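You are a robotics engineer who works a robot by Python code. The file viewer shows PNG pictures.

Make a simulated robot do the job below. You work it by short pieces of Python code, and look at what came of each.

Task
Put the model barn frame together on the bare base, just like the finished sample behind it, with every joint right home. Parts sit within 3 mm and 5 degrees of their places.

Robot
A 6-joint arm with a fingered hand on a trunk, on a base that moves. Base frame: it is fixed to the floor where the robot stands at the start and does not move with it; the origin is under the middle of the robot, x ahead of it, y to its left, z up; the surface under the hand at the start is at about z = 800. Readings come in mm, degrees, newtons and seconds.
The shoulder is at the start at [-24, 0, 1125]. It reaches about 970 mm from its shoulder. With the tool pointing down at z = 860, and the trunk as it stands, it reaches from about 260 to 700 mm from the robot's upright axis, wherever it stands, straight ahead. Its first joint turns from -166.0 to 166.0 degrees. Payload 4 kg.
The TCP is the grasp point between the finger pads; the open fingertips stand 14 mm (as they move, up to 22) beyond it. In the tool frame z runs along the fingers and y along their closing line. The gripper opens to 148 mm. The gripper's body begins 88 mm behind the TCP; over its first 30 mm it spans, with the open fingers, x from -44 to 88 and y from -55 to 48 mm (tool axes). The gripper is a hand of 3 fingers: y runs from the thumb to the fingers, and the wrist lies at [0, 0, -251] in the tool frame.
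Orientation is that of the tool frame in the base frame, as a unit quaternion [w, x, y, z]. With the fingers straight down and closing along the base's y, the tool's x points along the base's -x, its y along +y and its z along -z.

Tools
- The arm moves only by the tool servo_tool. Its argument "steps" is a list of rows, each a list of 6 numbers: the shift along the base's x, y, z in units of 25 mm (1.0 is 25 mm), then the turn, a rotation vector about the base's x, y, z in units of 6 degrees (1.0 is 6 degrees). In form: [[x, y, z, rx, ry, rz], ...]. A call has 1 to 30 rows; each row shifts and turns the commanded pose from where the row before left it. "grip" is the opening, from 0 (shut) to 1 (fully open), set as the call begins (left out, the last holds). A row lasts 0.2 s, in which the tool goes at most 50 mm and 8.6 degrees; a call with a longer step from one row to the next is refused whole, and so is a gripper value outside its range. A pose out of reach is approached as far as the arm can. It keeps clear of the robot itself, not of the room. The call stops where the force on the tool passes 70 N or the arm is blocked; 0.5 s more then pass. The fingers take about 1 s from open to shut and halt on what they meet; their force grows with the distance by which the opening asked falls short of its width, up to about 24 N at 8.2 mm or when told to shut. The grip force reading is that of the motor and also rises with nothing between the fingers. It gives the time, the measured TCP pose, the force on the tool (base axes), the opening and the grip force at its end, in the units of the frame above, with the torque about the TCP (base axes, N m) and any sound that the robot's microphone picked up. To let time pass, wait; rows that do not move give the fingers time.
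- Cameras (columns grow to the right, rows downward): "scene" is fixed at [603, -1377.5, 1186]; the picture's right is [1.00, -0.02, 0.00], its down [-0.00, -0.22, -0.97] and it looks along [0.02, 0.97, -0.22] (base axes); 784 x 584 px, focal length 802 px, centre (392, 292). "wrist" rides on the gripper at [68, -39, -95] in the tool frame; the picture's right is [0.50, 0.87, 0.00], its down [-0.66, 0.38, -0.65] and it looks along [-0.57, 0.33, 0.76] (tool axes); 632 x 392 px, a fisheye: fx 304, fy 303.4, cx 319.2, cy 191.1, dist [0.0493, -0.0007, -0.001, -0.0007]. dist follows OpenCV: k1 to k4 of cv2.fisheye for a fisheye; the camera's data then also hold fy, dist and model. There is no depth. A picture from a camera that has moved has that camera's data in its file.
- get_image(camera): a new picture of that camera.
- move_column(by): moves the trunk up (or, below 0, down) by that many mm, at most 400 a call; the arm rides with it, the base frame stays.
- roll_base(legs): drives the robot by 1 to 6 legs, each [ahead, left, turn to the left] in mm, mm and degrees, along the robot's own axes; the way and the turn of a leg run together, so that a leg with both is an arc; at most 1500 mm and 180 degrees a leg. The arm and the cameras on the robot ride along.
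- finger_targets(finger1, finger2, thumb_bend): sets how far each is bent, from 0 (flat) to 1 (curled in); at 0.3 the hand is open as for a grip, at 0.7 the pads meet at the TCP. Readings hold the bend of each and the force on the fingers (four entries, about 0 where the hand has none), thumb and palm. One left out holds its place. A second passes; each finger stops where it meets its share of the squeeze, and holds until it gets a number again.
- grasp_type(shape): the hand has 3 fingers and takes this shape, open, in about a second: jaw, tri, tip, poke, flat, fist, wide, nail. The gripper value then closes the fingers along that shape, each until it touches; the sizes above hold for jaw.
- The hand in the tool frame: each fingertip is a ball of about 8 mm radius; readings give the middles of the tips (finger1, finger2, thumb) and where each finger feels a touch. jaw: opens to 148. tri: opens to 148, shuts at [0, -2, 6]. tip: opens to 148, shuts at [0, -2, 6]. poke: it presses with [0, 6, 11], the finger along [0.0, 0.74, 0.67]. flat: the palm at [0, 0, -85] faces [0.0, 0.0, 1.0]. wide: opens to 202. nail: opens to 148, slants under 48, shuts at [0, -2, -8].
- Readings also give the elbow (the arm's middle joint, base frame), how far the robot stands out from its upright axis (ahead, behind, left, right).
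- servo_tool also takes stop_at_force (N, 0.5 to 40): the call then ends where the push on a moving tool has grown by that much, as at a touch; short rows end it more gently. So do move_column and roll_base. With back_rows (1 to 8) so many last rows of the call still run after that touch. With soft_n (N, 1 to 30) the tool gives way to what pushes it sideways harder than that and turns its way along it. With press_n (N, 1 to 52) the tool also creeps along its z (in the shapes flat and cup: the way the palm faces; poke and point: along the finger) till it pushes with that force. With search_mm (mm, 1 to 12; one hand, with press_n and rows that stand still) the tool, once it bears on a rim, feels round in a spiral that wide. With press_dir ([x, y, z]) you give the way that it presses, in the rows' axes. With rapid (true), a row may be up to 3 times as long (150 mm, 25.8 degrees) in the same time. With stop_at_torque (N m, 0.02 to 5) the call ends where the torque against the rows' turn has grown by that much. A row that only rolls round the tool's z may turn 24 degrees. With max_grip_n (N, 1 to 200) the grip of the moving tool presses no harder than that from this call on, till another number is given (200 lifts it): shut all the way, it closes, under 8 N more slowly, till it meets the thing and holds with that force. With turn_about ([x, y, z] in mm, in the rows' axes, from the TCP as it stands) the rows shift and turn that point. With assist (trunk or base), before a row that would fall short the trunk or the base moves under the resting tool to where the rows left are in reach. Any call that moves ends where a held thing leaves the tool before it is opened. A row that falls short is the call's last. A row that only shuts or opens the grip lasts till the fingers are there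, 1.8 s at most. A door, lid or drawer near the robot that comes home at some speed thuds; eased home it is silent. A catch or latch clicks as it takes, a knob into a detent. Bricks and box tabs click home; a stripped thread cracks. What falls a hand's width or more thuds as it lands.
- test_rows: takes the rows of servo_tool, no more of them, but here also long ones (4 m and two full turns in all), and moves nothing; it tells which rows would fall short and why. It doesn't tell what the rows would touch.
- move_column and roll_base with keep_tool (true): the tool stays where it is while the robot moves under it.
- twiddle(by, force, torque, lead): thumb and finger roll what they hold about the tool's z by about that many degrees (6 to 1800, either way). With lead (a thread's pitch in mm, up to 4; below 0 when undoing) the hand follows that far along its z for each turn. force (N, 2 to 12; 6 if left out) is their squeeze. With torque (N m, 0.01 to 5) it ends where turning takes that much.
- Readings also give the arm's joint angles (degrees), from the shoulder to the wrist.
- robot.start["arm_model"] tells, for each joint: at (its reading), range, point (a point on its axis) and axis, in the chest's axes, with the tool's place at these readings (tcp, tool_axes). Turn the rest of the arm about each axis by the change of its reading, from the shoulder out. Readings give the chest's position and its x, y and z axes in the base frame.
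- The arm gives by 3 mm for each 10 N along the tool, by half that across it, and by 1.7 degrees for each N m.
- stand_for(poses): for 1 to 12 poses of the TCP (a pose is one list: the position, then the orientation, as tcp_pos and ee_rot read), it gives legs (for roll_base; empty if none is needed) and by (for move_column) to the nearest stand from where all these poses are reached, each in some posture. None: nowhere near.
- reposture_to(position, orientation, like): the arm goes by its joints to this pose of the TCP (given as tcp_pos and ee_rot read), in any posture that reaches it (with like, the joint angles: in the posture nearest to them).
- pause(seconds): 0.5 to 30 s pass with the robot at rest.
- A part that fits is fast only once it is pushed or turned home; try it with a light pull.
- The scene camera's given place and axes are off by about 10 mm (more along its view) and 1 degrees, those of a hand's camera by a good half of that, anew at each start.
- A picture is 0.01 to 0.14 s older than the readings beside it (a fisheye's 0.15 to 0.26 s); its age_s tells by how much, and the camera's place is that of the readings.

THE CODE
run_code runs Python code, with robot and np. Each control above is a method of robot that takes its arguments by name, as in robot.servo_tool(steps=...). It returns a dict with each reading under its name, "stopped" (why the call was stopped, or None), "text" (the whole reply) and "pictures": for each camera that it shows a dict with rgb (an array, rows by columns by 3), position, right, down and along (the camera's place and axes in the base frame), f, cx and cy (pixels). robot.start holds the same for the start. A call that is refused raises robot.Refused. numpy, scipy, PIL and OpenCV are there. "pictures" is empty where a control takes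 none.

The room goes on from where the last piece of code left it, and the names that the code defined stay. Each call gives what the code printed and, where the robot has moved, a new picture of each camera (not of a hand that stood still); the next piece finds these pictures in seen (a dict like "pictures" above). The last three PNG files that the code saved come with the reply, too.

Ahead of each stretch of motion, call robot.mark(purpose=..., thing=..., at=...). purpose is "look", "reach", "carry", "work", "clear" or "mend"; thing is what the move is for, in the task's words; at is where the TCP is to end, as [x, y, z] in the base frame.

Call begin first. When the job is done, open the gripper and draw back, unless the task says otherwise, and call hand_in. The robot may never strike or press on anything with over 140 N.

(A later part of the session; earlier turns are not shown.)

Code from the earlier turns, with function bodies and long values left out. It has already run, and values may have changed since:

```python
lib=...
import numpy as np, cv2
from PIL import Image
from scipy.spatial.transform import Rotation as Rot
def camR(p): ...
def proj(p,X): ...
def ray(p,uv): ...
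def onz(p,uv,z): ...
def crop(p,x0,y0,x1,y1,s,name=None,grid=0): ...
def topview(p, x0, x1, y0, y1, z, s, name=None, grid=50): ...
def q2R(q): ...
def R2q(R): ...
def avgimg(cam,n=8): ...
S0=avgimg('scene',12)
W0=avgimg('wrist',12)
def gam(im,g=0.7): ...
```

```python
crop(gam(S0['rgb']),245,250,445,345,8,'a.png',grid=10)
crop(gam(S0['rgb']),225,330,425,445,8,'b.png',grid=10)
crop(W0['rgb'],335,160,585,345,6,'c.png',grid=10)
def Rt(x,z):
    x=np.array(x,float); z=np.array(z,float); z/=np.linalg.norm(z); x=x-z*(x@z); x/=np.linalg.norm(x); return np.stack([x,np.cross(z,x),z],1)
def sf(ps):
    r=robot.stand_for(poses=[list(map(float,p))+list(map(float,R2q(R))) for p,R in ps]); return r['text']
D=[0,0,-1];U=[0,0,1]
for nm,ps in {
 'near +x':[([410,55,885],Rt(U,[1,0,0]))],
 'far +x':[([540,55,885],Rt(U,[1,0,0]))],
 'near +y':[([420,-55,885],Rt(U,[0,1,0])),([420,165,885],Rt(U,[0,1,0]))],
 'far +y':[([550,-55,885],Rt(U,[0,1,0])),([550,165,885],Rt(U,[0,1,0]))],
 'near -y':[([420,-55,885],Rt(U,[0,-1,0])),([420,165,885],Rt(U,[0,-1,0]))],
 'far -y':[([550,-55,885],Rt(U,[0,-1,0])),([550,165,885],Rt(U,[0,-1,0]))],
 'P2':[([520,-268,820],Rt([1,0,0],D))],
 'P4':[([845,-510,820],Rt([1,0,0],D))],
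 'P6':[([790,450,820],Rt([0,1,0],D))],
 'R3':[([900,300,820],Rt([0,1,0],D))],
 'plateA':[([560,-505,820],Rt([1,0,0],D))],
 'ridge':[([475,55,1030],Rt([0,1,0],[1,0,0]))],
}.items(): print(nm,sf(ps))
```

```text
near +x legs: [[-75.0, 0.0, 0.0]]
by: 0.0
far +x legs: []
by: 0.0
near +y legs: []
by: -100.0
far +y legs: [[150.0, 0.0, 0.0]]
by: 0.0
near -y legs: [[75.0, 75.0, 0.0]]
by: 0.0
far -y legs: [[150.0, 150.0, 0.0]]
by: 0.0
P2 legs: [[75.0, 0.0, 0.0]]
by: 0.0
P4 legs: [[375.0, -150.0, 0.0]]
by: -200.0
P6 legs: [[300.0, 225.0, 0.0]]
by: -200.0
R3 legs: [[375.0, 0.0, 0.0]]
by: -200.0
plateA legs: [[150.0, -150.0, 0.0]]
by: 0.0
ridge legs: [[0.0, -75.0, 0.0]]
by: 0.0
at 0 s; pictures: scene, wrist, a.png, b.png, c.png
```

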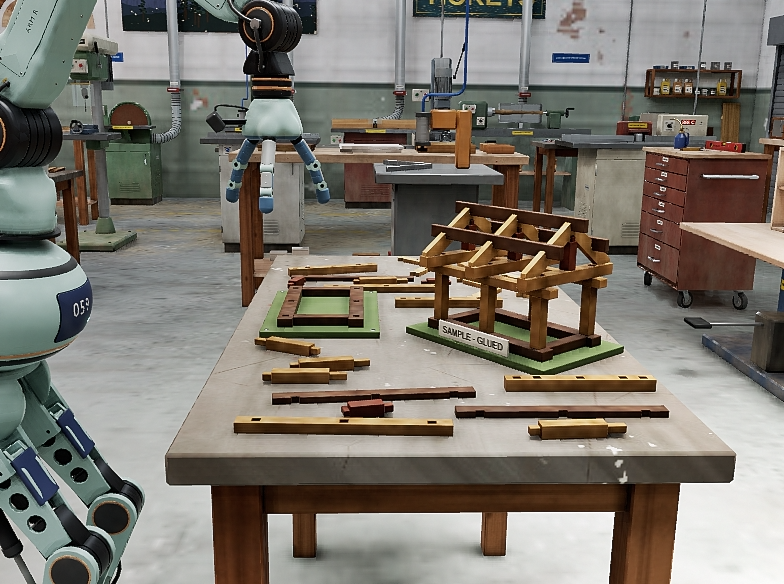

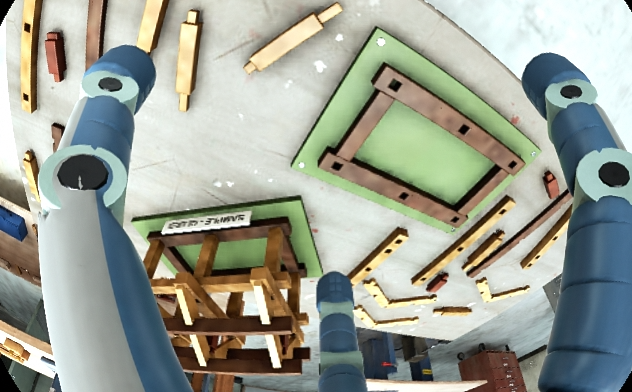

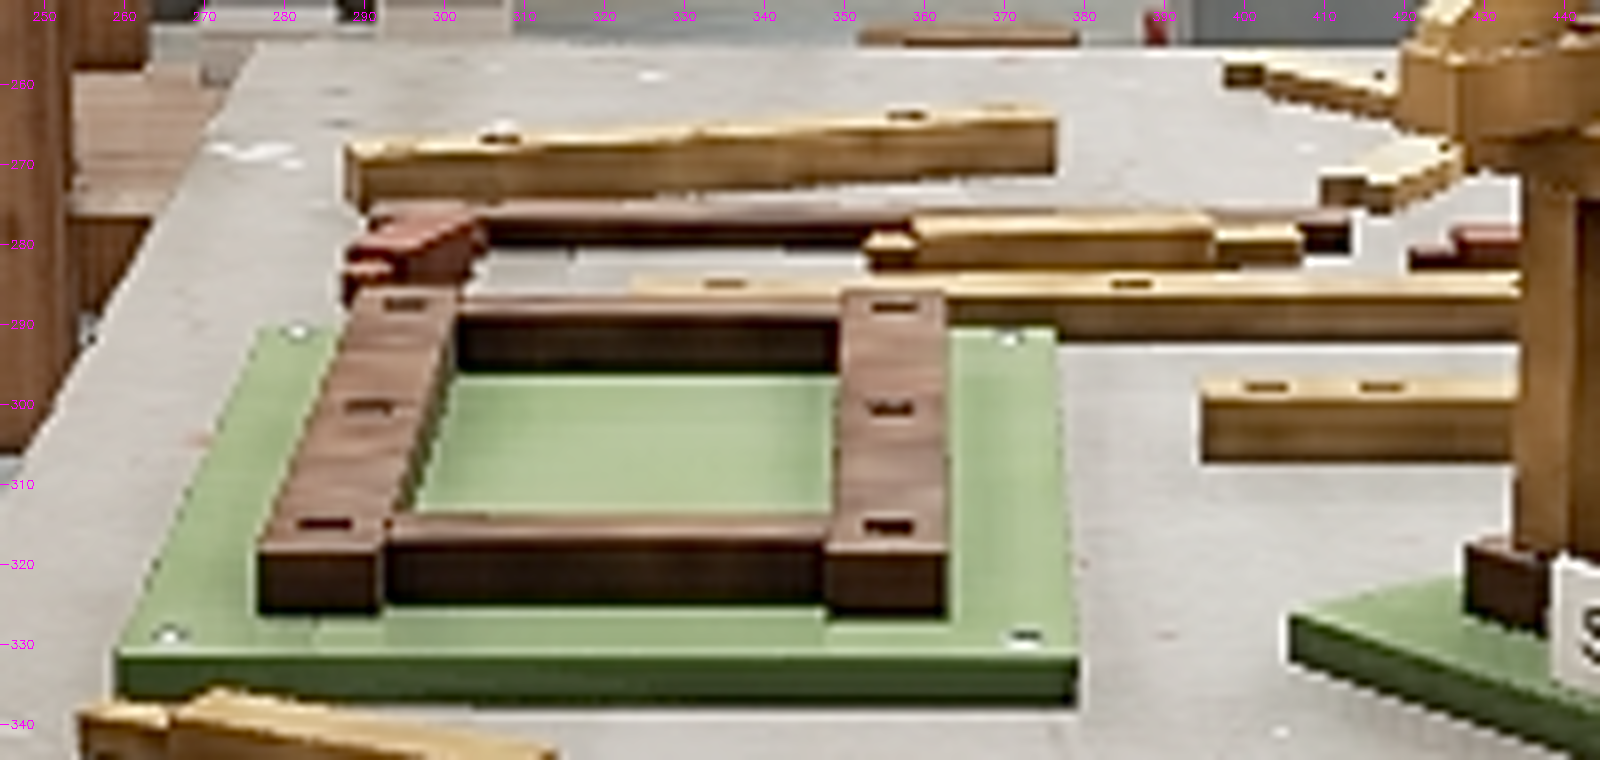

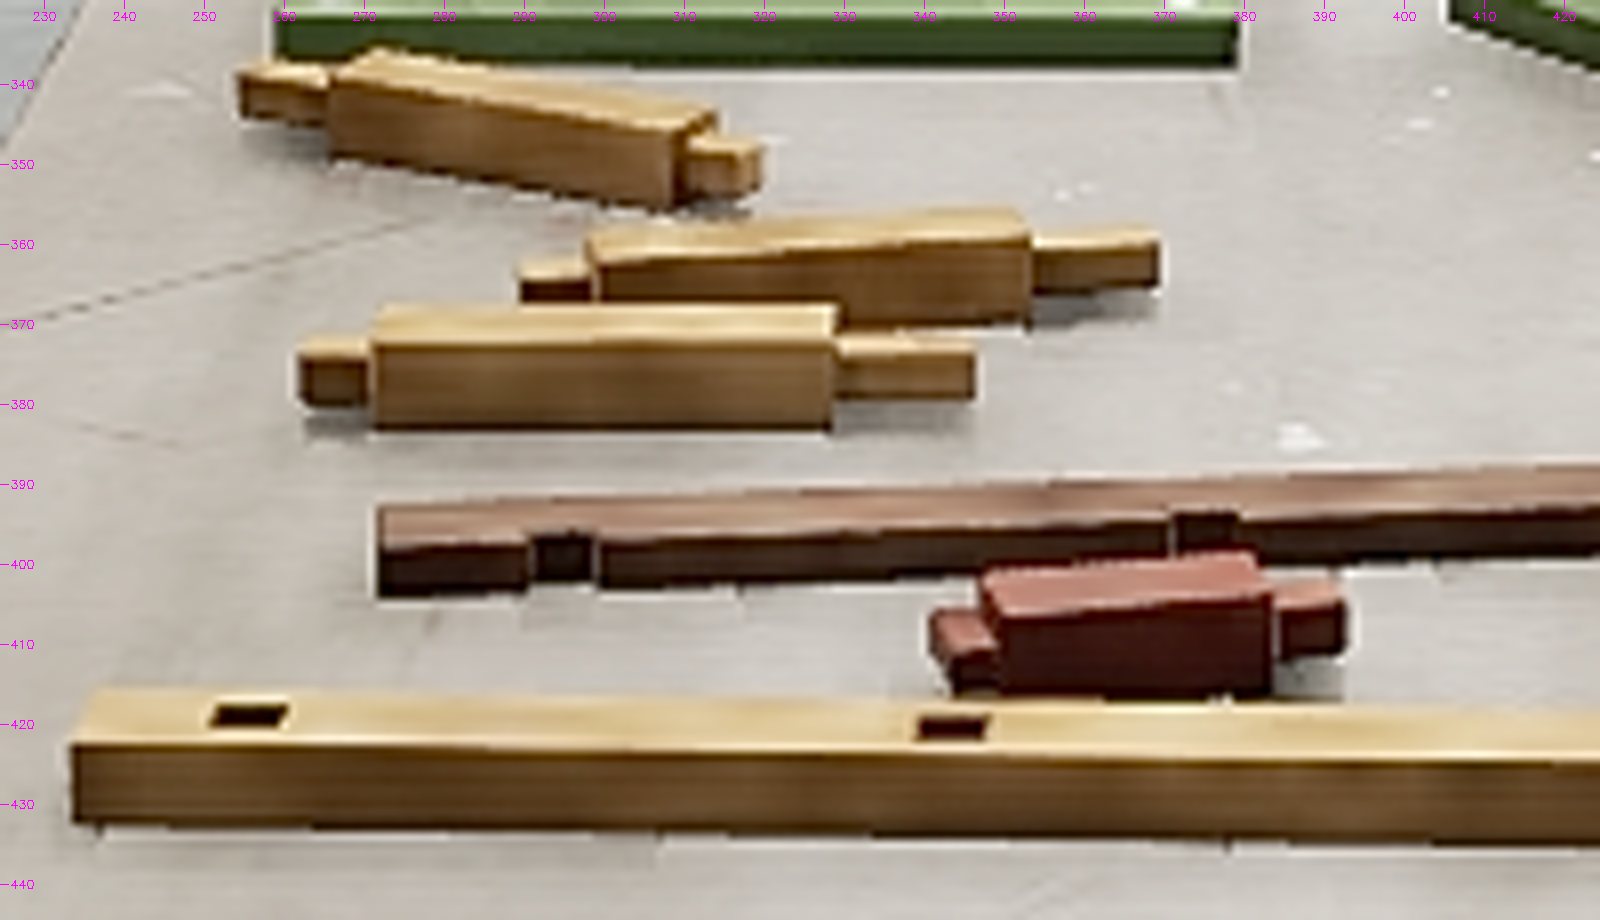

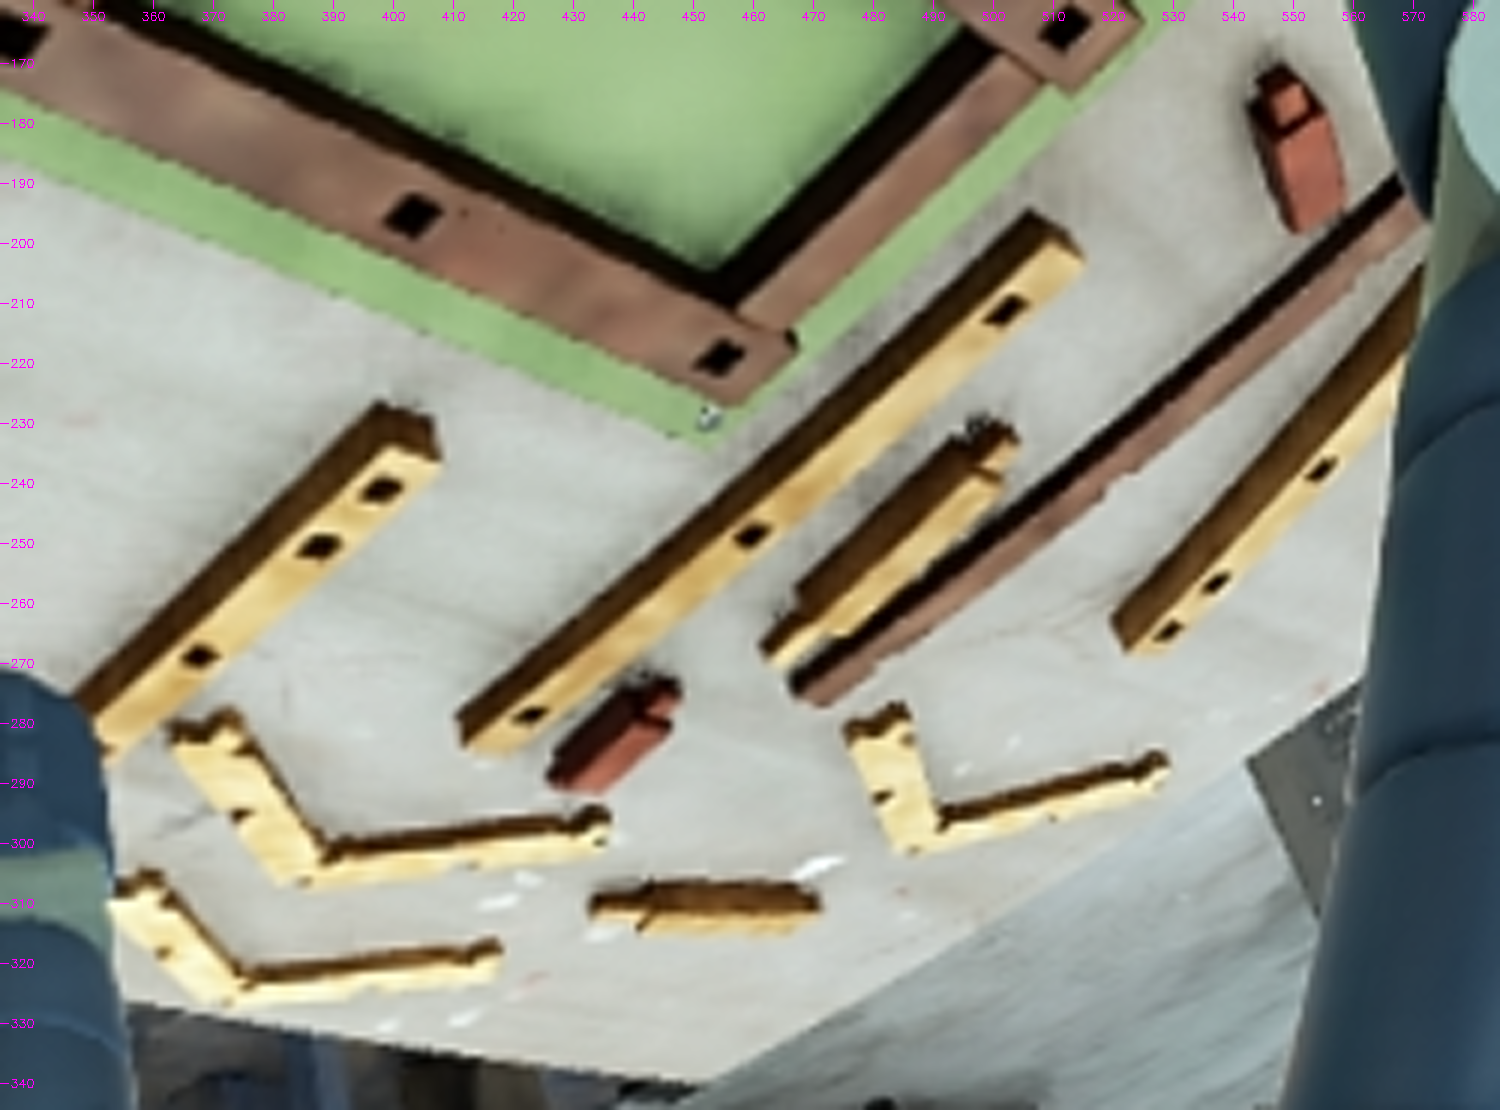

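```python
lib2 = r'''
from scipy import ndimage as ndi
import scipy.sparse as sp, scipy.sparse.linalg as spl
def Rt(x,z):
    x=np.array(x,float); z=np.array(z,float); z/=np.linalg.norm(z); x=x-z*(x@z); x/=np.linalg.norm(x); return np.stack([x,np.cross(z,x),z],1)
def rv(v): return cv2.Rodrigues(np.radians(np.asarray(v,float)))[0]
def vr(R): return np.degrees(Rot.from_matrix(R).as_rotvec())
def Rz(a): return rv([0,0,a])
def Ry(a): return rv([0,a,0])
def Rx(a): return rv([a,0,0])
def T4(R,t):
    T=np.eye(4); T[:3,:3]=R; T[:3,3]=t; return T
def inv(T): return T4(T[:3,:3].T,-T[:3,:3].T@T[:3,3])
def app(T,X): return np.asarray(X,float)@T[:3,:3].T+T[:3,3]
def gam(im,g=0.7): return (255*(im/255.)**g).astype(np.uint8)
class M:
    def __init__(s): s.E=[]; s.S=[]
    def prism(s,poly,a,b,ax,edges=True,solid=True):
        # ax 2: poly in xy ; ax 1: poly in xz
        f=(lambda p,h:(p[0],p[1],h)) if ax==2 else (lambda p,h:(p[0],h,p[1]))
        n=len(poly)
        if edges:
            for i in range(n):
                p,q=poly[i],poly[(i+1)%n]
                s.E+= [(f(p,a),f(q,a)),(f(p,b),f(q,b)),(f(p,a),f(p,b))]
        if solid: s.S.append((poly,a,b,ax))
    def box(s,x0,x1,y0,y1,z0,z1,**k): s.prism([(x0,y0),(x1,y0),(x1,y1),(x0,y1)],z0,z1,2,**k)
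    def hole(s,x,y,z,w):
        c=[(x-w/2,y-w/2,z),(x+w/2,y-w/2,z),(x+w/2,y+w/2,z),(x-w/2,y+w/2,z)]
        s.E+=[(c[i],c[(i+1)%4]) for i in range(4)]
    def planes(s):
        out=[]
        for poly,a,b,ax in s.S:
            p=np.array(poly,float); c=p.mean(0); e=np.roll(p,-1,0)-p; n=np.stack([e[:,1],-e[:,0]],1); n/=np.linalg.norm(n,axis=1)[:,None]+1e-12
            n*=np.sign(((p-c)*n).sum(1))[:,None]; d=(n*p).sum(1); A=np.zeros((len(p)+2,3))
            A[:-2,0]=n[:,0]; A[:-2,1 if ax==2 else 2]=n[:,1]; A[-2,ax]=1; A[-1,ax]=-1
            out.append((A,np.r_[d,b,-a]))
        return out
def m_base(d):
    m=M(); h=d['sill_h']; s=d['span']/2; w=d['sill_w']/2; L=d['sill_l']/2
    m.box(-d['brd_w']/2,d['brd_w']/2,-d['brd_l']/2,d['brd_l']/2,-h-d['brd_t'],-h)
    for k in(-1,1):
        m.box(k*s-w,k*s+w,-L,L,-h,0)
        m.box(-s+w,s-w,k*d['cs_y']-d['cs_w']/2,k*d['cs_y']+d['cs_w']/2,-h,-d['cs_d'])
        for j in(-1,0,1): m.hole(k*s,j*d['bay'],0,d['hole'])
    return m
def m_post(d):
    m=M(); w=d['post_w']/2; t=d['ten']/2; L=d['post_l']
    m.box(-w,w,-w,w,0,L); m.box(-t,t,-t,t,-d['ten_b'],0); m.box(-t,t,-t,t,L,L+d['ten_t']); return m
def m_plate(d):
    m=M(); m.box(-d['pl_l']/2,d['pl_l']/2,-d['pl_w']/2,d['pl_w']/2,0,d['pl_h'])
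    for j in(-1,0,1): m.hole(j*d['bay'],0,d['pl_h'],d['hole2'])
    return m
def m_tie(d):
    m=M(); m.box(-d['tie_l']/2,d['tie_l']/2,-d['tie_w']/2,d['tie_w']/2,0,d['tie_h'])
    for x in(-d['foot'],-d['span']/2,0,d['span']/2,d['foot']): m.hole(x,0,d['tie_h'],d['hole3'])
    return m
def m_king(d):
    m=M(); w=d['k_w']/2; t=d['k_ten']/2; L=d['k_l']; b=d['k_bt']/2; bw=d['k_bw']/2
    m.box(-w,w,-w,w,0,L); m.box(-t,t,-t,t,-d['k_b'],0); m.box(-b,b,-bw,bw,L,L+d['k_t']); return m
def m_purlin(d):
    m=M(); L=d['u_l']/2; n=d['u_nw']/2; e=d['u_nd']; H=d['u_h']; t=d['u_t']/2; p=[(-L,0)]
    for j in(-1,0,1): x=j*d['bay']; p+=[(x-n,0),(x-n,e),(x+n,e),(x+n,0)]
    p+=[(L,0),(L,H),(-L,H)]
    m.prism(p,-t,t,1,solid=False); m.box(-L,L,-t,t,e,H,edges=False)
    xs=[-L]+[j*d['bay']+k*n for j in(-1,0,1) for k in(-1,1)]+[L]
    for i in range(4): m.box(xs[2*i],xs[2*i+1],-t,t,0,e,edges=False)
    return m
def m_raft(d):
    m=M(); t=d['r_t']/2; k=d['r_k']; top=lambda x:d['r_top']-k*x; bot=lambda x:d['r_bot']-k*x
    n=d['r_nw']/2; px=d['r_px']; f=d['foot']; w=d['r_fw']/2; e=d['r_end']; s=d['r_sw']/2; xb=d['r_bot']/k
    h=[(n,d['r_nz']),(n,top(n)),(px-n,top(px-n)),(px-n,d['r_pz']),(px+n,d['r_pz']),(px+n,top(px+n)),(e,top(e)),(e,0),(f+w,0),(f+w,-d['r_fl']),(f-w,-d['r_fl']),(f-w,0),(xb,0),(s,bot(s)),(s,d['r_sz'])]
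    m.prism(h+[(-x,z) for x,z in h[::-1]],-t,t,1,solid=False)
    for g in(-1,1):
        for q in([(n,bot(n)),(n,top(n)),(px-n,top(px-n)),(px-n,bot(px-n))],[(px-n,bot(px-n)),(px-n,d['r_pz']),(px+n,d['r_pz']),(px+n,bot(px+n))],[(px+n,bot(px+n)),(px+n,top(px+n)),(e,top(e)),(e,0),(xb,0)],[(f+w,0),(f+w,-d['r_fl']),(f-w,-d['r_fl']),(f-w,0)]):
            m.prism([(g*x,z) for x,z in q],-t,t,1,edges=False)
    m.box(-n,n,-t,t,d['r_sz'],d['r_nz'],edges=False)
    return m
MODEL=dict(base=m_base,post=m_post,plate=m_plate,tie=m_tie,king=m_king,purlin=m_purlin,raft=m_raft)
class Track(dict):
    def __init__(s,d): s.d=d; s.used=set()
    def __getitem__(s,k): s.used.add(k); return s.d[k]
V={}; PRI={}
def setp(k,v,sig): V[k]=float(v); PRI[k]=(float(v),sig)
def set6(k,v,st,sr):
    for i in range(6): setp(f'{k}.{i}',v[i],st if i<3 else sr)
def g6(d,k): return np.array([d[f'{k}.{i}'] for i in range(6)])
def T6(d,k):
    v=g6(d,k); return T4(rv(v[3:]),v[:3])
INST={}  # name -> (kind, posefn(d,im))
def on_table(name,kind,x,y,yaw,sig=(30,15)):
    setp(name+'.x',x,sig[0]); setp(name+'.y',y,sig[0]); setp(name+'.a',yaw,sig[1])
    def f(d,im=None):
        R=Rz(d[name+'.a']); t=np.array([d[name+'.x'],d[name+'.y'],d['tz']])
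        if kind in('post','king'):
            w,L=(d['post_w'],d['post_l']) if kind=='post' else (d['k_w'],d['k_l'])
            return T4(R@Ry(90),t+R@[-L/2,0,w/2])
        if kind=='purlin': return T4(R@Rx(-90),t+R@[0,-d['u_h']/2,d['u_t']/2])
        if kind=='raft': return T4(R@Rx(-90),t+[0,0,d['r_t']/2])
        if kind=='base': return T4(R,t+[0,0,d['brd_t']+d['sill_h']])
        return T4(R,t)
    INST[name]=(kind,f)
def nominal(d,kind,i,j):
    zp=d['post_l']; zt=zp+d['pl_h']; zk=zt+d['tie_h']
    if kind=='post': return T4(np.eye(3),[i*d['span']/2,j*d['bay'],0])
    if kind=='plate': return T4(Rz(90),[i*d['span']/2,0,zp])
    if kind=='tie': return T4(np.eye(3),[0,j*d['bay'],zt])
    if kind in('king','raft'): return T4(np.eye(3),[0,j*d['bay'],zk])
    if kind=='purlin': return T4(Rz(90),[i*d['r_px'],0,zk+(d['r_nz'] if i==0 else d['r_pz'])-d['u_nd']])
SLOTS=[('post',i,j) for i in(-1,1) for j in(-1,0,1)]+[('plate',i,0) for i in(-1,1)]+[(k,0,j) for k in('tie','king','raft') for j in(-1,0,1)]+[('purlin',i,0) for i in(-1,0,1)]
def toolT(d,im):
    T=im['tool']@T6(d,'im%d'%im['id'])
    s=im['stand']
    if s:
        c=STAND[s]; R=Rz(d[f'st{s}.a']); T=T4(R,np.array([d[f'st{s}.x'],d[f'st{s}.y'],d[f'st{s}.z']])+c-R@c)@T
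    return T
STAND={0:np.zeros(3)}
def camT(d,im):
    if im['cam']=='scene': return im['T0']@T6(d,'sc')
    return toolT(d,im)@TC0@T6(d,'wc')
def camP(d,im):
    T=camT(d,im); p=dict(im['p']); p['position']=T[:3,3]; p['right'],p['down'],p['along']=T[:3,0],T[:3,1],T[:3,2]; return p
def occluded(o,X,solids,eps=0.25):
    occ=np.zeros(len(X),bool); D=X-o
    for A,b in solids:
        den=D@A.T; num=(b-eps)-A@o
        with np.errstate(divide='ignore',invalid='ignore'): t=num/den
        t0=np.where(den<0,t,-np.inf).max(1); t1=np.where(den>0,t,np.inf).min(1)
        occ|=(np.maximum(t0,0)<np.minimum(t1,1))
    return occ
def finger_caps(im):
    out=[]
    for tip in im['tips']:
        tip=np.array(tip,float); u=np.r_[tip[:2],0]; 
        k=len(out)//2; u=np.array([[.866,.5,0],[-.866,.5,0],[0,-1,0]][k])
        out+=FINGER(tip,u)
    return out
def FINGER(tip,u):
    b=u*38+[0,0,-80]; mid=b+(tip-b)*0.6
    return [(b,mid,14),(mid,tip,11)]
def seg_block(o,X,a,b,r):
    D=X-o; L=np.linalg.norm(D,axis=1); D=D/L[:,None]; hit=np.zeros(len(X),bool)
    for s in np.linspace(0,1,12):
        c=a+(b-a)*s-o; t=np.clip(D@c,0,L+3); hit|=np.linalg.norm(D*t[:,None]-c,axis=1)<r
    return hit
def samples(im,step=2.0,names=None):
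    p=camP(V,im); o=p['position']; H,W=p['rgb'].shape[:2]; sol={}; ms={}
    for n in im['inst']:
        kind,f=INST[n]; T=f(V,im); m=MODEL[kind](V); ms[n]=(T,m)
        c=app(T,np.array(m.E).reshape(-1,3)); 
        sol[n]=([(A@T[:3,:3].T,b+A@T[:3,:3].T@T[:3,3]) for A,b in m.planes()],c.mean(0),np.linalg.norm(c-c.mean(0),axis=1).max()*1.3)
    out={}
    for n,(T,m) in ms.items():
        if names is not None and n not in names: continue
        E=app(T,np.array(m.E)); uv=proj(p,E); ln=np.linalg.norm(uv[:,1]-uv[:,0],axis=1); ei=[];tt=[]
        for i,l in enumerate(ln):
            if l<3 or l>3000: continue
            k=int(max(1,min((l-2)/step,60))); g=min(1.3/l,.45); ei+=[i]*k; tt+=list(g+(1-2*g)*(np.arange(k)+.5)/k)
        if not ei: continue
        ei=np.array(ei); tt=np.array(tt); dE=E[ei,1]-E[ei,0]; X=E[ei,0]+dE*tt[:,None]; u=proj(p,X)
        ok=(u[:,0]>4)&(u[:,0]<W-5)&(u[:,1]>4)&(u[:,1]<H-5)
        if im['cam']=='wrist': ok&=np.hypot(u[:,0]-p['cx'],u[:,1]-p['cy'])<345
        ei,tt,X,u,dE=ei[ok],tt[ok],X[ok],u[ok],dE[ok]
        if not len(ei): continue
        occ=np.zeros(len(X),bool); Dn=(X-o)/np.linalg.norm(X-o,axis=1)[:,None]
        for n2,(S,c,r) in sol.items():
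            cc=c-o; near=(np.linalg.norm(cc-Dn*np.maximum(Dn@cc,0)[:,None],axis=1)<r)&~occ
            if near.any(): occ[near]|=occluded(o,X[near],S)
        Tt=toolT(V,im)
        for a,b,r in finger_caps(im): occ|=seg_block(o,X,app(Tt,a),app(Tt,b),r)
        if im['cam']=='scene': occ|=seg_block(o,X,app(Tt,[0,0,-125]),app(Tt,[0,0,-260]),55)
        ok=~occ; ei,tt,X,u,dE=ei[ok],tt[ok],X[ok],u[ok],dE[ok]
        if not len(ei): continue
        tg=proj(p,X+dE*1e-3)-u; tg/=np.linalg.norm(tg,axis=1)[:,None]
        out[n]=dict(ei=ei,tt=tt,u=u,n=np.stack([-tg[:,1],tg[:,0]],1))
    return out
from scipy.spatial import cKDTree
def measure(im,R=2.0,names=None,thr=9,sep=2.3):
    sm=samples(im); obs=im.setdefault('obs',{})
    for n in list(obs):
        if names is None or n in names: del obs[n]
    if not sm: return
    img=im['p']['rgb'].astype(np.float32); img=255*(img/255)**0.8
    allu=np.concatenate([s['u'] for s in sm.values()]); alln=np.concatenate([s['n'] for s in sm.values()]); tree=cKDTree(allu)
    offs=np.arange(-R-1,R+1.01,.25)
    for n,s in sm.items():
        if names is not None and n not in names: continue
        u,nn=s['u'],s['n']; tg=np.stack([nn[:,1],-nn[:,0]],1); keep=np.ones(len(u),bool)
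        for i,nb in enumerate(tree.query_ball_point(u,sep+1.5)):
            dd=allu[nb]-u[i]; a=np.abs(dd@nn[i]); b=np.abs(dd@tg[i])
            if ((a>0.45)&(a<sep)&(b<1.6)&(np.abs(alln[nb]@nn[i])>.8)).any(): keep[i]=False
        pr=0
        for k in(-.8,0,.8):
            q=(u[:,None]+nn[:,None]*offs[None,:,None]+tg[:,None]*k).astype(np.float32)
            pr=pr+cv2.remap(img,q[...,0],q[...,1],cv2.INTER_CUBIC)/3
        pr=ndi.gaussian_filter1d(pr,1.5,axis=1,mode='nearest')
        g=np.sqrt((np.gradient(pr,.25,axis=1)**2).mean(2))
        pk=np.zeros_like(g,bool); pk[:,1:-1]=(g[:,1:-1]>=g[:,:-2])&(g[:,1:-1]>g[:,2:]); pk&=np.abs(offs)<=R
        sc=g*pk*np.exp(-offs**2/(2*(R*.8)**2)); j=np.clip(sc.argmax(1),1,len(offs)-2); I=np.arange(len(u))
        a,b,c=g[I,j-1],g[I,j],g[I,j+1]; o=offs[j]+.25*np.clip(.5*(a-c)/np.minimum(a-2*b+c,-1e-6),-1,1)
        keep&=(sc.max(1)>0)&(b>thr)&(b>0.4*(g*(np.abs(offs[None]-o[:,None])<2)).max(1))
        keep&=~((pr[...,2]-pr[...,0])>22).any(1)
        if keep.sum()>=3: obs[n]=dict(ei=s['ei'][keep],tt=s['tt'][keep],m=(u+nn*o[:,None])[keep],n=nn[keep],w=np.clip(b[keep]/30,.3,1))
def resid(d,im,n,p=None,E=None,T=None):
    o=im['obs'][n]; kind,f=INST[n]
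    if E is None: E=np.array(MODEL[kind](d).E)
    if T is None: T=f(d,im)
    if p is None: p=camP(d,im)
    X=app(T,E[o['ei'],0]*(1-o['tt'][:,None])+E[o['ei'],1]*o['tt'][:,None])
    return ((proj(p,X)-o['m'])*o['n']).sum(1)
EXTRA=[]
def solve(ims,free,iters=3,c=0.5,names=None,verbose=False,extra=()):
    keys=[k for k in V if free(k)]; idx={k:i for i,k in enumerate(keys)}; N=len(keys)
    for it in range(iters):
        Hs=np.zeros((N,N)); gs=np.zeros(N); rs=[]; EC={}
        for kind in MODEL:
            tr=Track(V); E0=np.array(MODEL[kind](tr).E); dE={}
            for k in tr.used:
                if k in idx: V[k]+=1e-3; dE[k]=np.array(MODEL[kind](V).E); V[k]-=1e-3
            EC[kind]=(E0,dE)
        for im in ims:
            tr=Track(V); p0=camP(tr,im); dP={}
            for k in tr.used:
                if k in idx: V[k]+=1e-3; dP[k]=camP(V,im); V[k]-=1e-3
            for n,o in im.get('obs',{}).items():
                if names is not None and n not in names: continue
                kind,f=INST[n]; tr=Track(V); T0=f(tr,im); dT={}
                for k in tr.used:
                    if k in idx: V[k]+=1e-3; dT[k]=f(V,im); V[k]-=1e-3
                E0,dE=EC[kind]; r=resid(V,im,n,p0,E0,T0); ks=list(set(dP)|set(dT)|set(dE)); rs.append(r)
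                if not ks: continue
                J=np.stack([(resid(V,im,n,dP.get(k,p0),dE.get(k,E0),dT.get(k,T0))-r)/1e-3 for k in ks],1)
                cnt=np.bincount(o['ei'])[o['ei']]
                w=im.get('w',1)*o['w']/(1+(r/c)**2)/(0.3**2+cnt*0.12**2); ii=[idx[k] for k in ks]
                Hs[np.ix_(ii,ii)]+=J.T@(J*w[:,None]); gs[ii]+=J.T@(w*r)
        for fn in list(EXTRA)+list(extra):
            tr=Track(V); r=np.atleast_1d(fn(tr)); ks=[k for k in tr.used if k in idx]; J=[]
            for k in ks: V[k]+=1e-3; J.append((np.atleast_1d(fn(V))-r)/1e-3); V[k]-=1e-3
            if ks: J=np.stack(J,1); ii=[idx[k] for k in ks]; Hs[np.ix_(ii,ii)]+=J.T@J; gs[ii]+=J.T@r
        for k,i in idx.items(): m,s=PRI[k]; Hs[i,i]+=1/s**2; gs[i]+=(V[k]-m)/s**2
        dx=-np.linalg.solve(Hs,gs)
        for k,i in idx.items(): V[k]+=dx[i]
    r=np.concatenate(rs) if rs else np.zeros(1)
    if verbose: print('n',len(r),'med',np.median(np.abs(r)).round(3),'step',np.abs(dx).max().round(3))
    C=np.linalg.inv(Hs); SD.update(zip(keys,np.sqrt(np.diag(C))))
SD={}
def fit(ims,free,Rs=(3,2,1.5),names=None,verbose=True,extra=()):
    for R in Rs:
        for im in ims: measure(im,R,names)
        solve(ims,free,iters=3,c=max(.4,R/4),names=names,verbose=verbose and R==Rs[-1],extra=extra)
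def draw(im,x0=0,y0=0,x1=None,y1=None,s=2.5,name=None,g=0.8,obs=False,grid=0):
    rgb=im['p']['rgb']; x1=x1 or rgb.shape[1]; y1=y1 or rgb.shape[0]
    c=crop(gam(rgb,g),x0,y0,x1,y1,s,grid=grid)
    for n,o in samples(im).items():
        for u in o['u']: cv2.circle(c,(int((u[0]-x0+.5)*s),int((u[1]-y0+.5)*s)),1 if s>3 else 0,(0,255,255) ,-1)
    if obs:
        for n,o in im.get('obs',{}).items():
            for u in o['m']: cv2.circle(c,(int((u[0]-x0+.5)*s),int((u[1]-y0+.5)*s)),1 if s>3 else 0,(255,0,255),-1)
    if name: Image.fromarray(c).save(name)
    return c
IMS=[]; CUR=[]; STATE=dict(stand=0)
def addim(p,cam,r,inst=None):
    im=dict(id=len(IMS),cam=cam,p=p,tool=T4(q2R(r['ee_rot']),r['tcp_pos']),tips=r['fingertips'],stand=STATE['stand'],inst=list(inst or CUR),T0=T4(camR(p).T,p['position']),r={k:v for k,v in r.items() if k not in('pictures','text')})
    set6('im%d'%im['id'],np.zeros(6),.4,.12); IMS.append(im); return im
def show(*ks):
    print('  '.join(f'{k}={V[k]:.2f}({SD.get(k,0):.2f})' for k in V if any(k==q or k.startswith(q+'.') or (q.endswith('_') and k.startswith(q)) for q in ks)))
'''
open('lib2.py','w').write(lib2); exec(lib2)
DIM=dict(tz=800,sill_h=15,span=124,sill_w=28,sill_l=260,brd_w=205,brd_l=300,brd_t=11,cs_y=110,cs_w=20,cs_d=1,bay=110,hole=11,hole2=11,hole3=11,
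 post_w=18,ten=10,post_l=80,ten_b=12,ten_t=24,pl_l=266,pl_w=20,pl_h=14,tie_l=204,tie_w=20,tie_h=18,foot=89,
 k_w=17,k_ten=10,k_l=46,k_bt=8,k_bw=17,k_b=12,k_t=10,u_l=270,u_nw=11,u_nd=3,u_h=22,u_t=9,
 r_t=10,r_k=.7,r_top=80,r_bot=52,r_nw=10,r_px=48,r_fw=10,r_end=100,r_sw=9,r_nz=66,r_pz=33,r_fl=10,r_sz=58)
for k,v in DIM.items(): setp(k,v,.1 if k=='r_k' else 5)
set6('sc',np.zeros(6),10,1); set6('wc',np.zeros(6),5,.6)
r0=robot.start
TC0=inv(T4(q2R(r0['ee_rot']),r0['tcp_pos']))@T4(camR(W0).T,W0['position'])
print(TC0)
# hand-picked points: sill holes
sp_=np.array([[285,315],[290.7,300.2],[295,287.4],[355.7,315.3],[356,300.5],[356.3,287.8]])
wp_=np.array([[987,212],[1160,323],[1281,411],[842,414],[1009,490],[1137,549]])/2.5-.5+.2
print(onz(S0,sp_,826)); print(onz(W0,wp_,826))
```

```text
[[  0.5   -0.66  -0.57  67.9 ]
 [  0.87   0.38   0.33 -37.2 ]
 [  0.    -0.65   0.76 -95.  ]
 [  0.     0.     0.     1.  ]]
[[438.81   9.86 826.  ]
 [437.24 122.66 826.  ]
 [434.38 235.22 826.  ]
 [564.8    5.33 826.  ]
 [562.57 117.81 826.  ]
 [560.44 229.06 826.  ]]
[[426.7  -56.08 826.  ]
 [423.17  51.75 826.  ]
 [419.9  157.83 826.  ]
 [550.02 -53.06 826.  ]
 [546.8   54.73 826.  ]
 [542.85 160.63 826.  ]]
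at 0 s; pictures: none, as the robot has not moved
```

```python
on_table('base','base',485,52.6,1.8); on_table('smp','base',808,-115,40.8)
def in_sample(kind,i,j):
    n=f'S{kind}{i}{j}'; INST[n]=(kind,lambda d,im=None: INST['smp'][1](d)@nominal(d,kind,i,j)); return n
SMP=['smp']+[in_sample(*s) for s in SLOTS]
parts=dict(P1=('post',450,-175,152),P2=('post',518,-268,14),P3=('post',485,-322,0),P4=('post',835,-505,5),P5=('post',577,303,10),P6=('post',778,447,-80),
 A1=('plate',555,-498,-2),A2=('plate',594,243,2),T1=('tie',880,-335,0),T2=('tie',714,117,1),T3=('tie',476,424,17),
 K1=('king',582,-448,11),K2=('king',408,288,76),K3=('king',703,297,15),U1=('purlin',595,-392,5),U2=('purlin',830,-442,-1),U3=('purlin',520,342,181),
 R1=('raft',640,478,-80),R2=('raft',762,250,-87),R3=('raft',862,292,-90))
for n,(k,x,y,a) in parts.items(): on_table(n,k,x,y,a)
CUR[:]=['base']+SMP+list(parts)
iS=addim(S0,'scene',r0); iW=addim(W0,'wrist',r0)
def ptres(im,n,loc,uv,sig=1):
    return lambda d:((proj(camP(d,im),app(INST[n][1](d,im),loc(d)))-uv)/sig).ravel()
hl=lambda d:[[i*d['span']/2,j*d['bay'],0] for i in(-1,1) for j in(-1,0,1)]
bc=lambda ij:(lambda d:[[i*d['brd_w']/2,j*d['brd_l']/2,-d['sill_h']] for i,j in ij])
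ex=[ptres(iS,'base',hl,sp_),ptres(iW,'base',hl,wp_),
 ptres(iS,'base',bc([(-1,-1),(1,-1),(1,1),(-1,1)]),np.array([[258.6,331.2],[379.3,331.4],[376.5,290.3],[276.5,290.3]])),
 ptres(iS,'smp',bc([(-1,1),(-1,-1),(1,-1)]),np.array([[405.6,326.3],[543,370.3],[623,346]])),
 ptres(iW,'smp',bc([(-1,1),(-1,-1),(1,1)]),np.array([[300.5,199.8],[130.8,221.7],[323,276.5]])),
 ptres(iS,'Spurlin00',lambda d:[[-d['u_l']/2,0,d['u_h']],[d['u_l']/2,0,d['u_h']]],np.array([[587.5,219.6],[456.5,200.8]])),
 ptres(iS,'Spurlin-10',lambda d:[[-d['u_l']/2,0,d['u_h']],[d['u_l']/2,0,d['u_h']]],np.array([[561,246.8],[432.5,224]])),
 ptres(iS,'Stie0-1',lambda d:[[-d['tie_l']/2,-d['tie_w']/2,d['tie_h']],[d['tie_l']/2,-d['tie_w']/2,d['tie_h']]],np.array([[526.5,280],[612.5,263.5]])),
 ptres(iW,'Spurlin00',lambda d:[[d['u_l']/2,0,d['u_h']]],np.array([[301.3,374]])),
 ptres(iW,'Spurlin-10',lambda d:[[d['u_l']/2,0,d['u_h']]],np.array([[291.3,332.5]])),
]
solve([],lambda k:not k.startswith('im'),iters=6,extra=ex)
for f in ex: print(f(V))
show('sc','wc','base','smp',*DIM)
draw(iS,220,190,680,450,3.4,'a.png'); draw(iW,name='b.png');
```

```text
[ 0.04  0.09 -0.33  0.11 -0.    0.06 -0.12  0.09  0.01  0.15  0.08  0.  ]
[-0.03 -0.16 -0.32 -0.16  0.06  0.09  0.13  0.36  0.05 -0.    0.28  0.31]
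[-0.08  0.05 -0.01  0.28 -0.33  0.37  0.56 -0.18]
[-0.26 -0.4  -0.65  0.51  0.34 -0.28]
[-0.24  0.08 -0.02 -0.09  0.25  0.38]
[-0.55 -0.3   0.29  0.01]
[ 0.7  -0.26  0.19 -0.36]
[ 0.35  0.14 -0.28 -0.05]
[-0.08 -0.24]
[ 0.09 -0.44]
tz=802.56(4.17)  sill_h=16.03(1.07)  span=120.55(1.26)  sill_w=28.00(5.00)  sill_l=260.00(5.00)  brd_w=200.44(1.89)  brd_l=299.49(2.34)  brd_t=13.56(4.17)  cs_y=110.00(5.00)  cs_w=20.00(5.00)  cs_d=1.00(5.00)  bay=105.19(1.28)  hole=11.00(5.00)  hole2=11.00(5.00)  hole3=11.00(5.00)  post_w=18.00(5.00)  ten=10.00(5.00)  post_l=79.93(4.13)  ten_b=12.00(5.00)  ten_t=24.00(5.00)  pl_l=266.00(5.00)  pl_w=20.00(5.00)  pl_h=13.93(4.13)  tie_l=207.13(3.23)  tie_w=19.35(3.13)  tie_h=17.93(4.13)  foot=89.00(5.00)  k_w=17.00(5.00)  k_ten=10.00(5.00)  k_l=46.00(5.00)  k_bt=8.00(5.00)  k_bw=17.00(5.00)  k_b=12.00(5.00)  k_t=10.00(5.00)  u_l=271.23(2.36)  u_nw=11.00(5.00)  u_nd=4.70(3.91)  u_h=20.30(3.91)  u_t=9.00(5.00)  r_t=10.00(5.00)  r_k=0.70(0.10)  r_top=80.00(5.00)  r_bot=52.00(5.00)  r_nw=10.00(5.00)  r_px=55.47(1.77)  r_fw=10.00(5.00)  r_end=100.00(5.00)  r_sw=9.00(5.00)  r_nz=66.09(3.24)  r_pz=31.21(3.24)  r_fl=10.00(5.00)  r_sz=58.00(5.00)  sc.0=-5.06(8.13)  sc.1=-1.25(5.68)  sc.2=-6.44(7.83)  sc.3=-0.35(0.20)  sc.4=-0.62(0.37)  sc.5=-0.99(0.19)  wc.0=0.43(4.65)  wc.1=-0.67(4.44)  wc.2=3.68(4.25)  wc.3=-0.23(0.38)  wc.4=0.39(0.37)  wc.5=0.14(0.34)  base.x=482.96(5.51)  base.y=51.22(5.84)  base.a=1.83(0.43)  smp.x=805.19(5.68)  smp.y=-107.96(5.86)  smp.a=39.97(0.48)
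at 0 s; pictures: a.png, b.png
```

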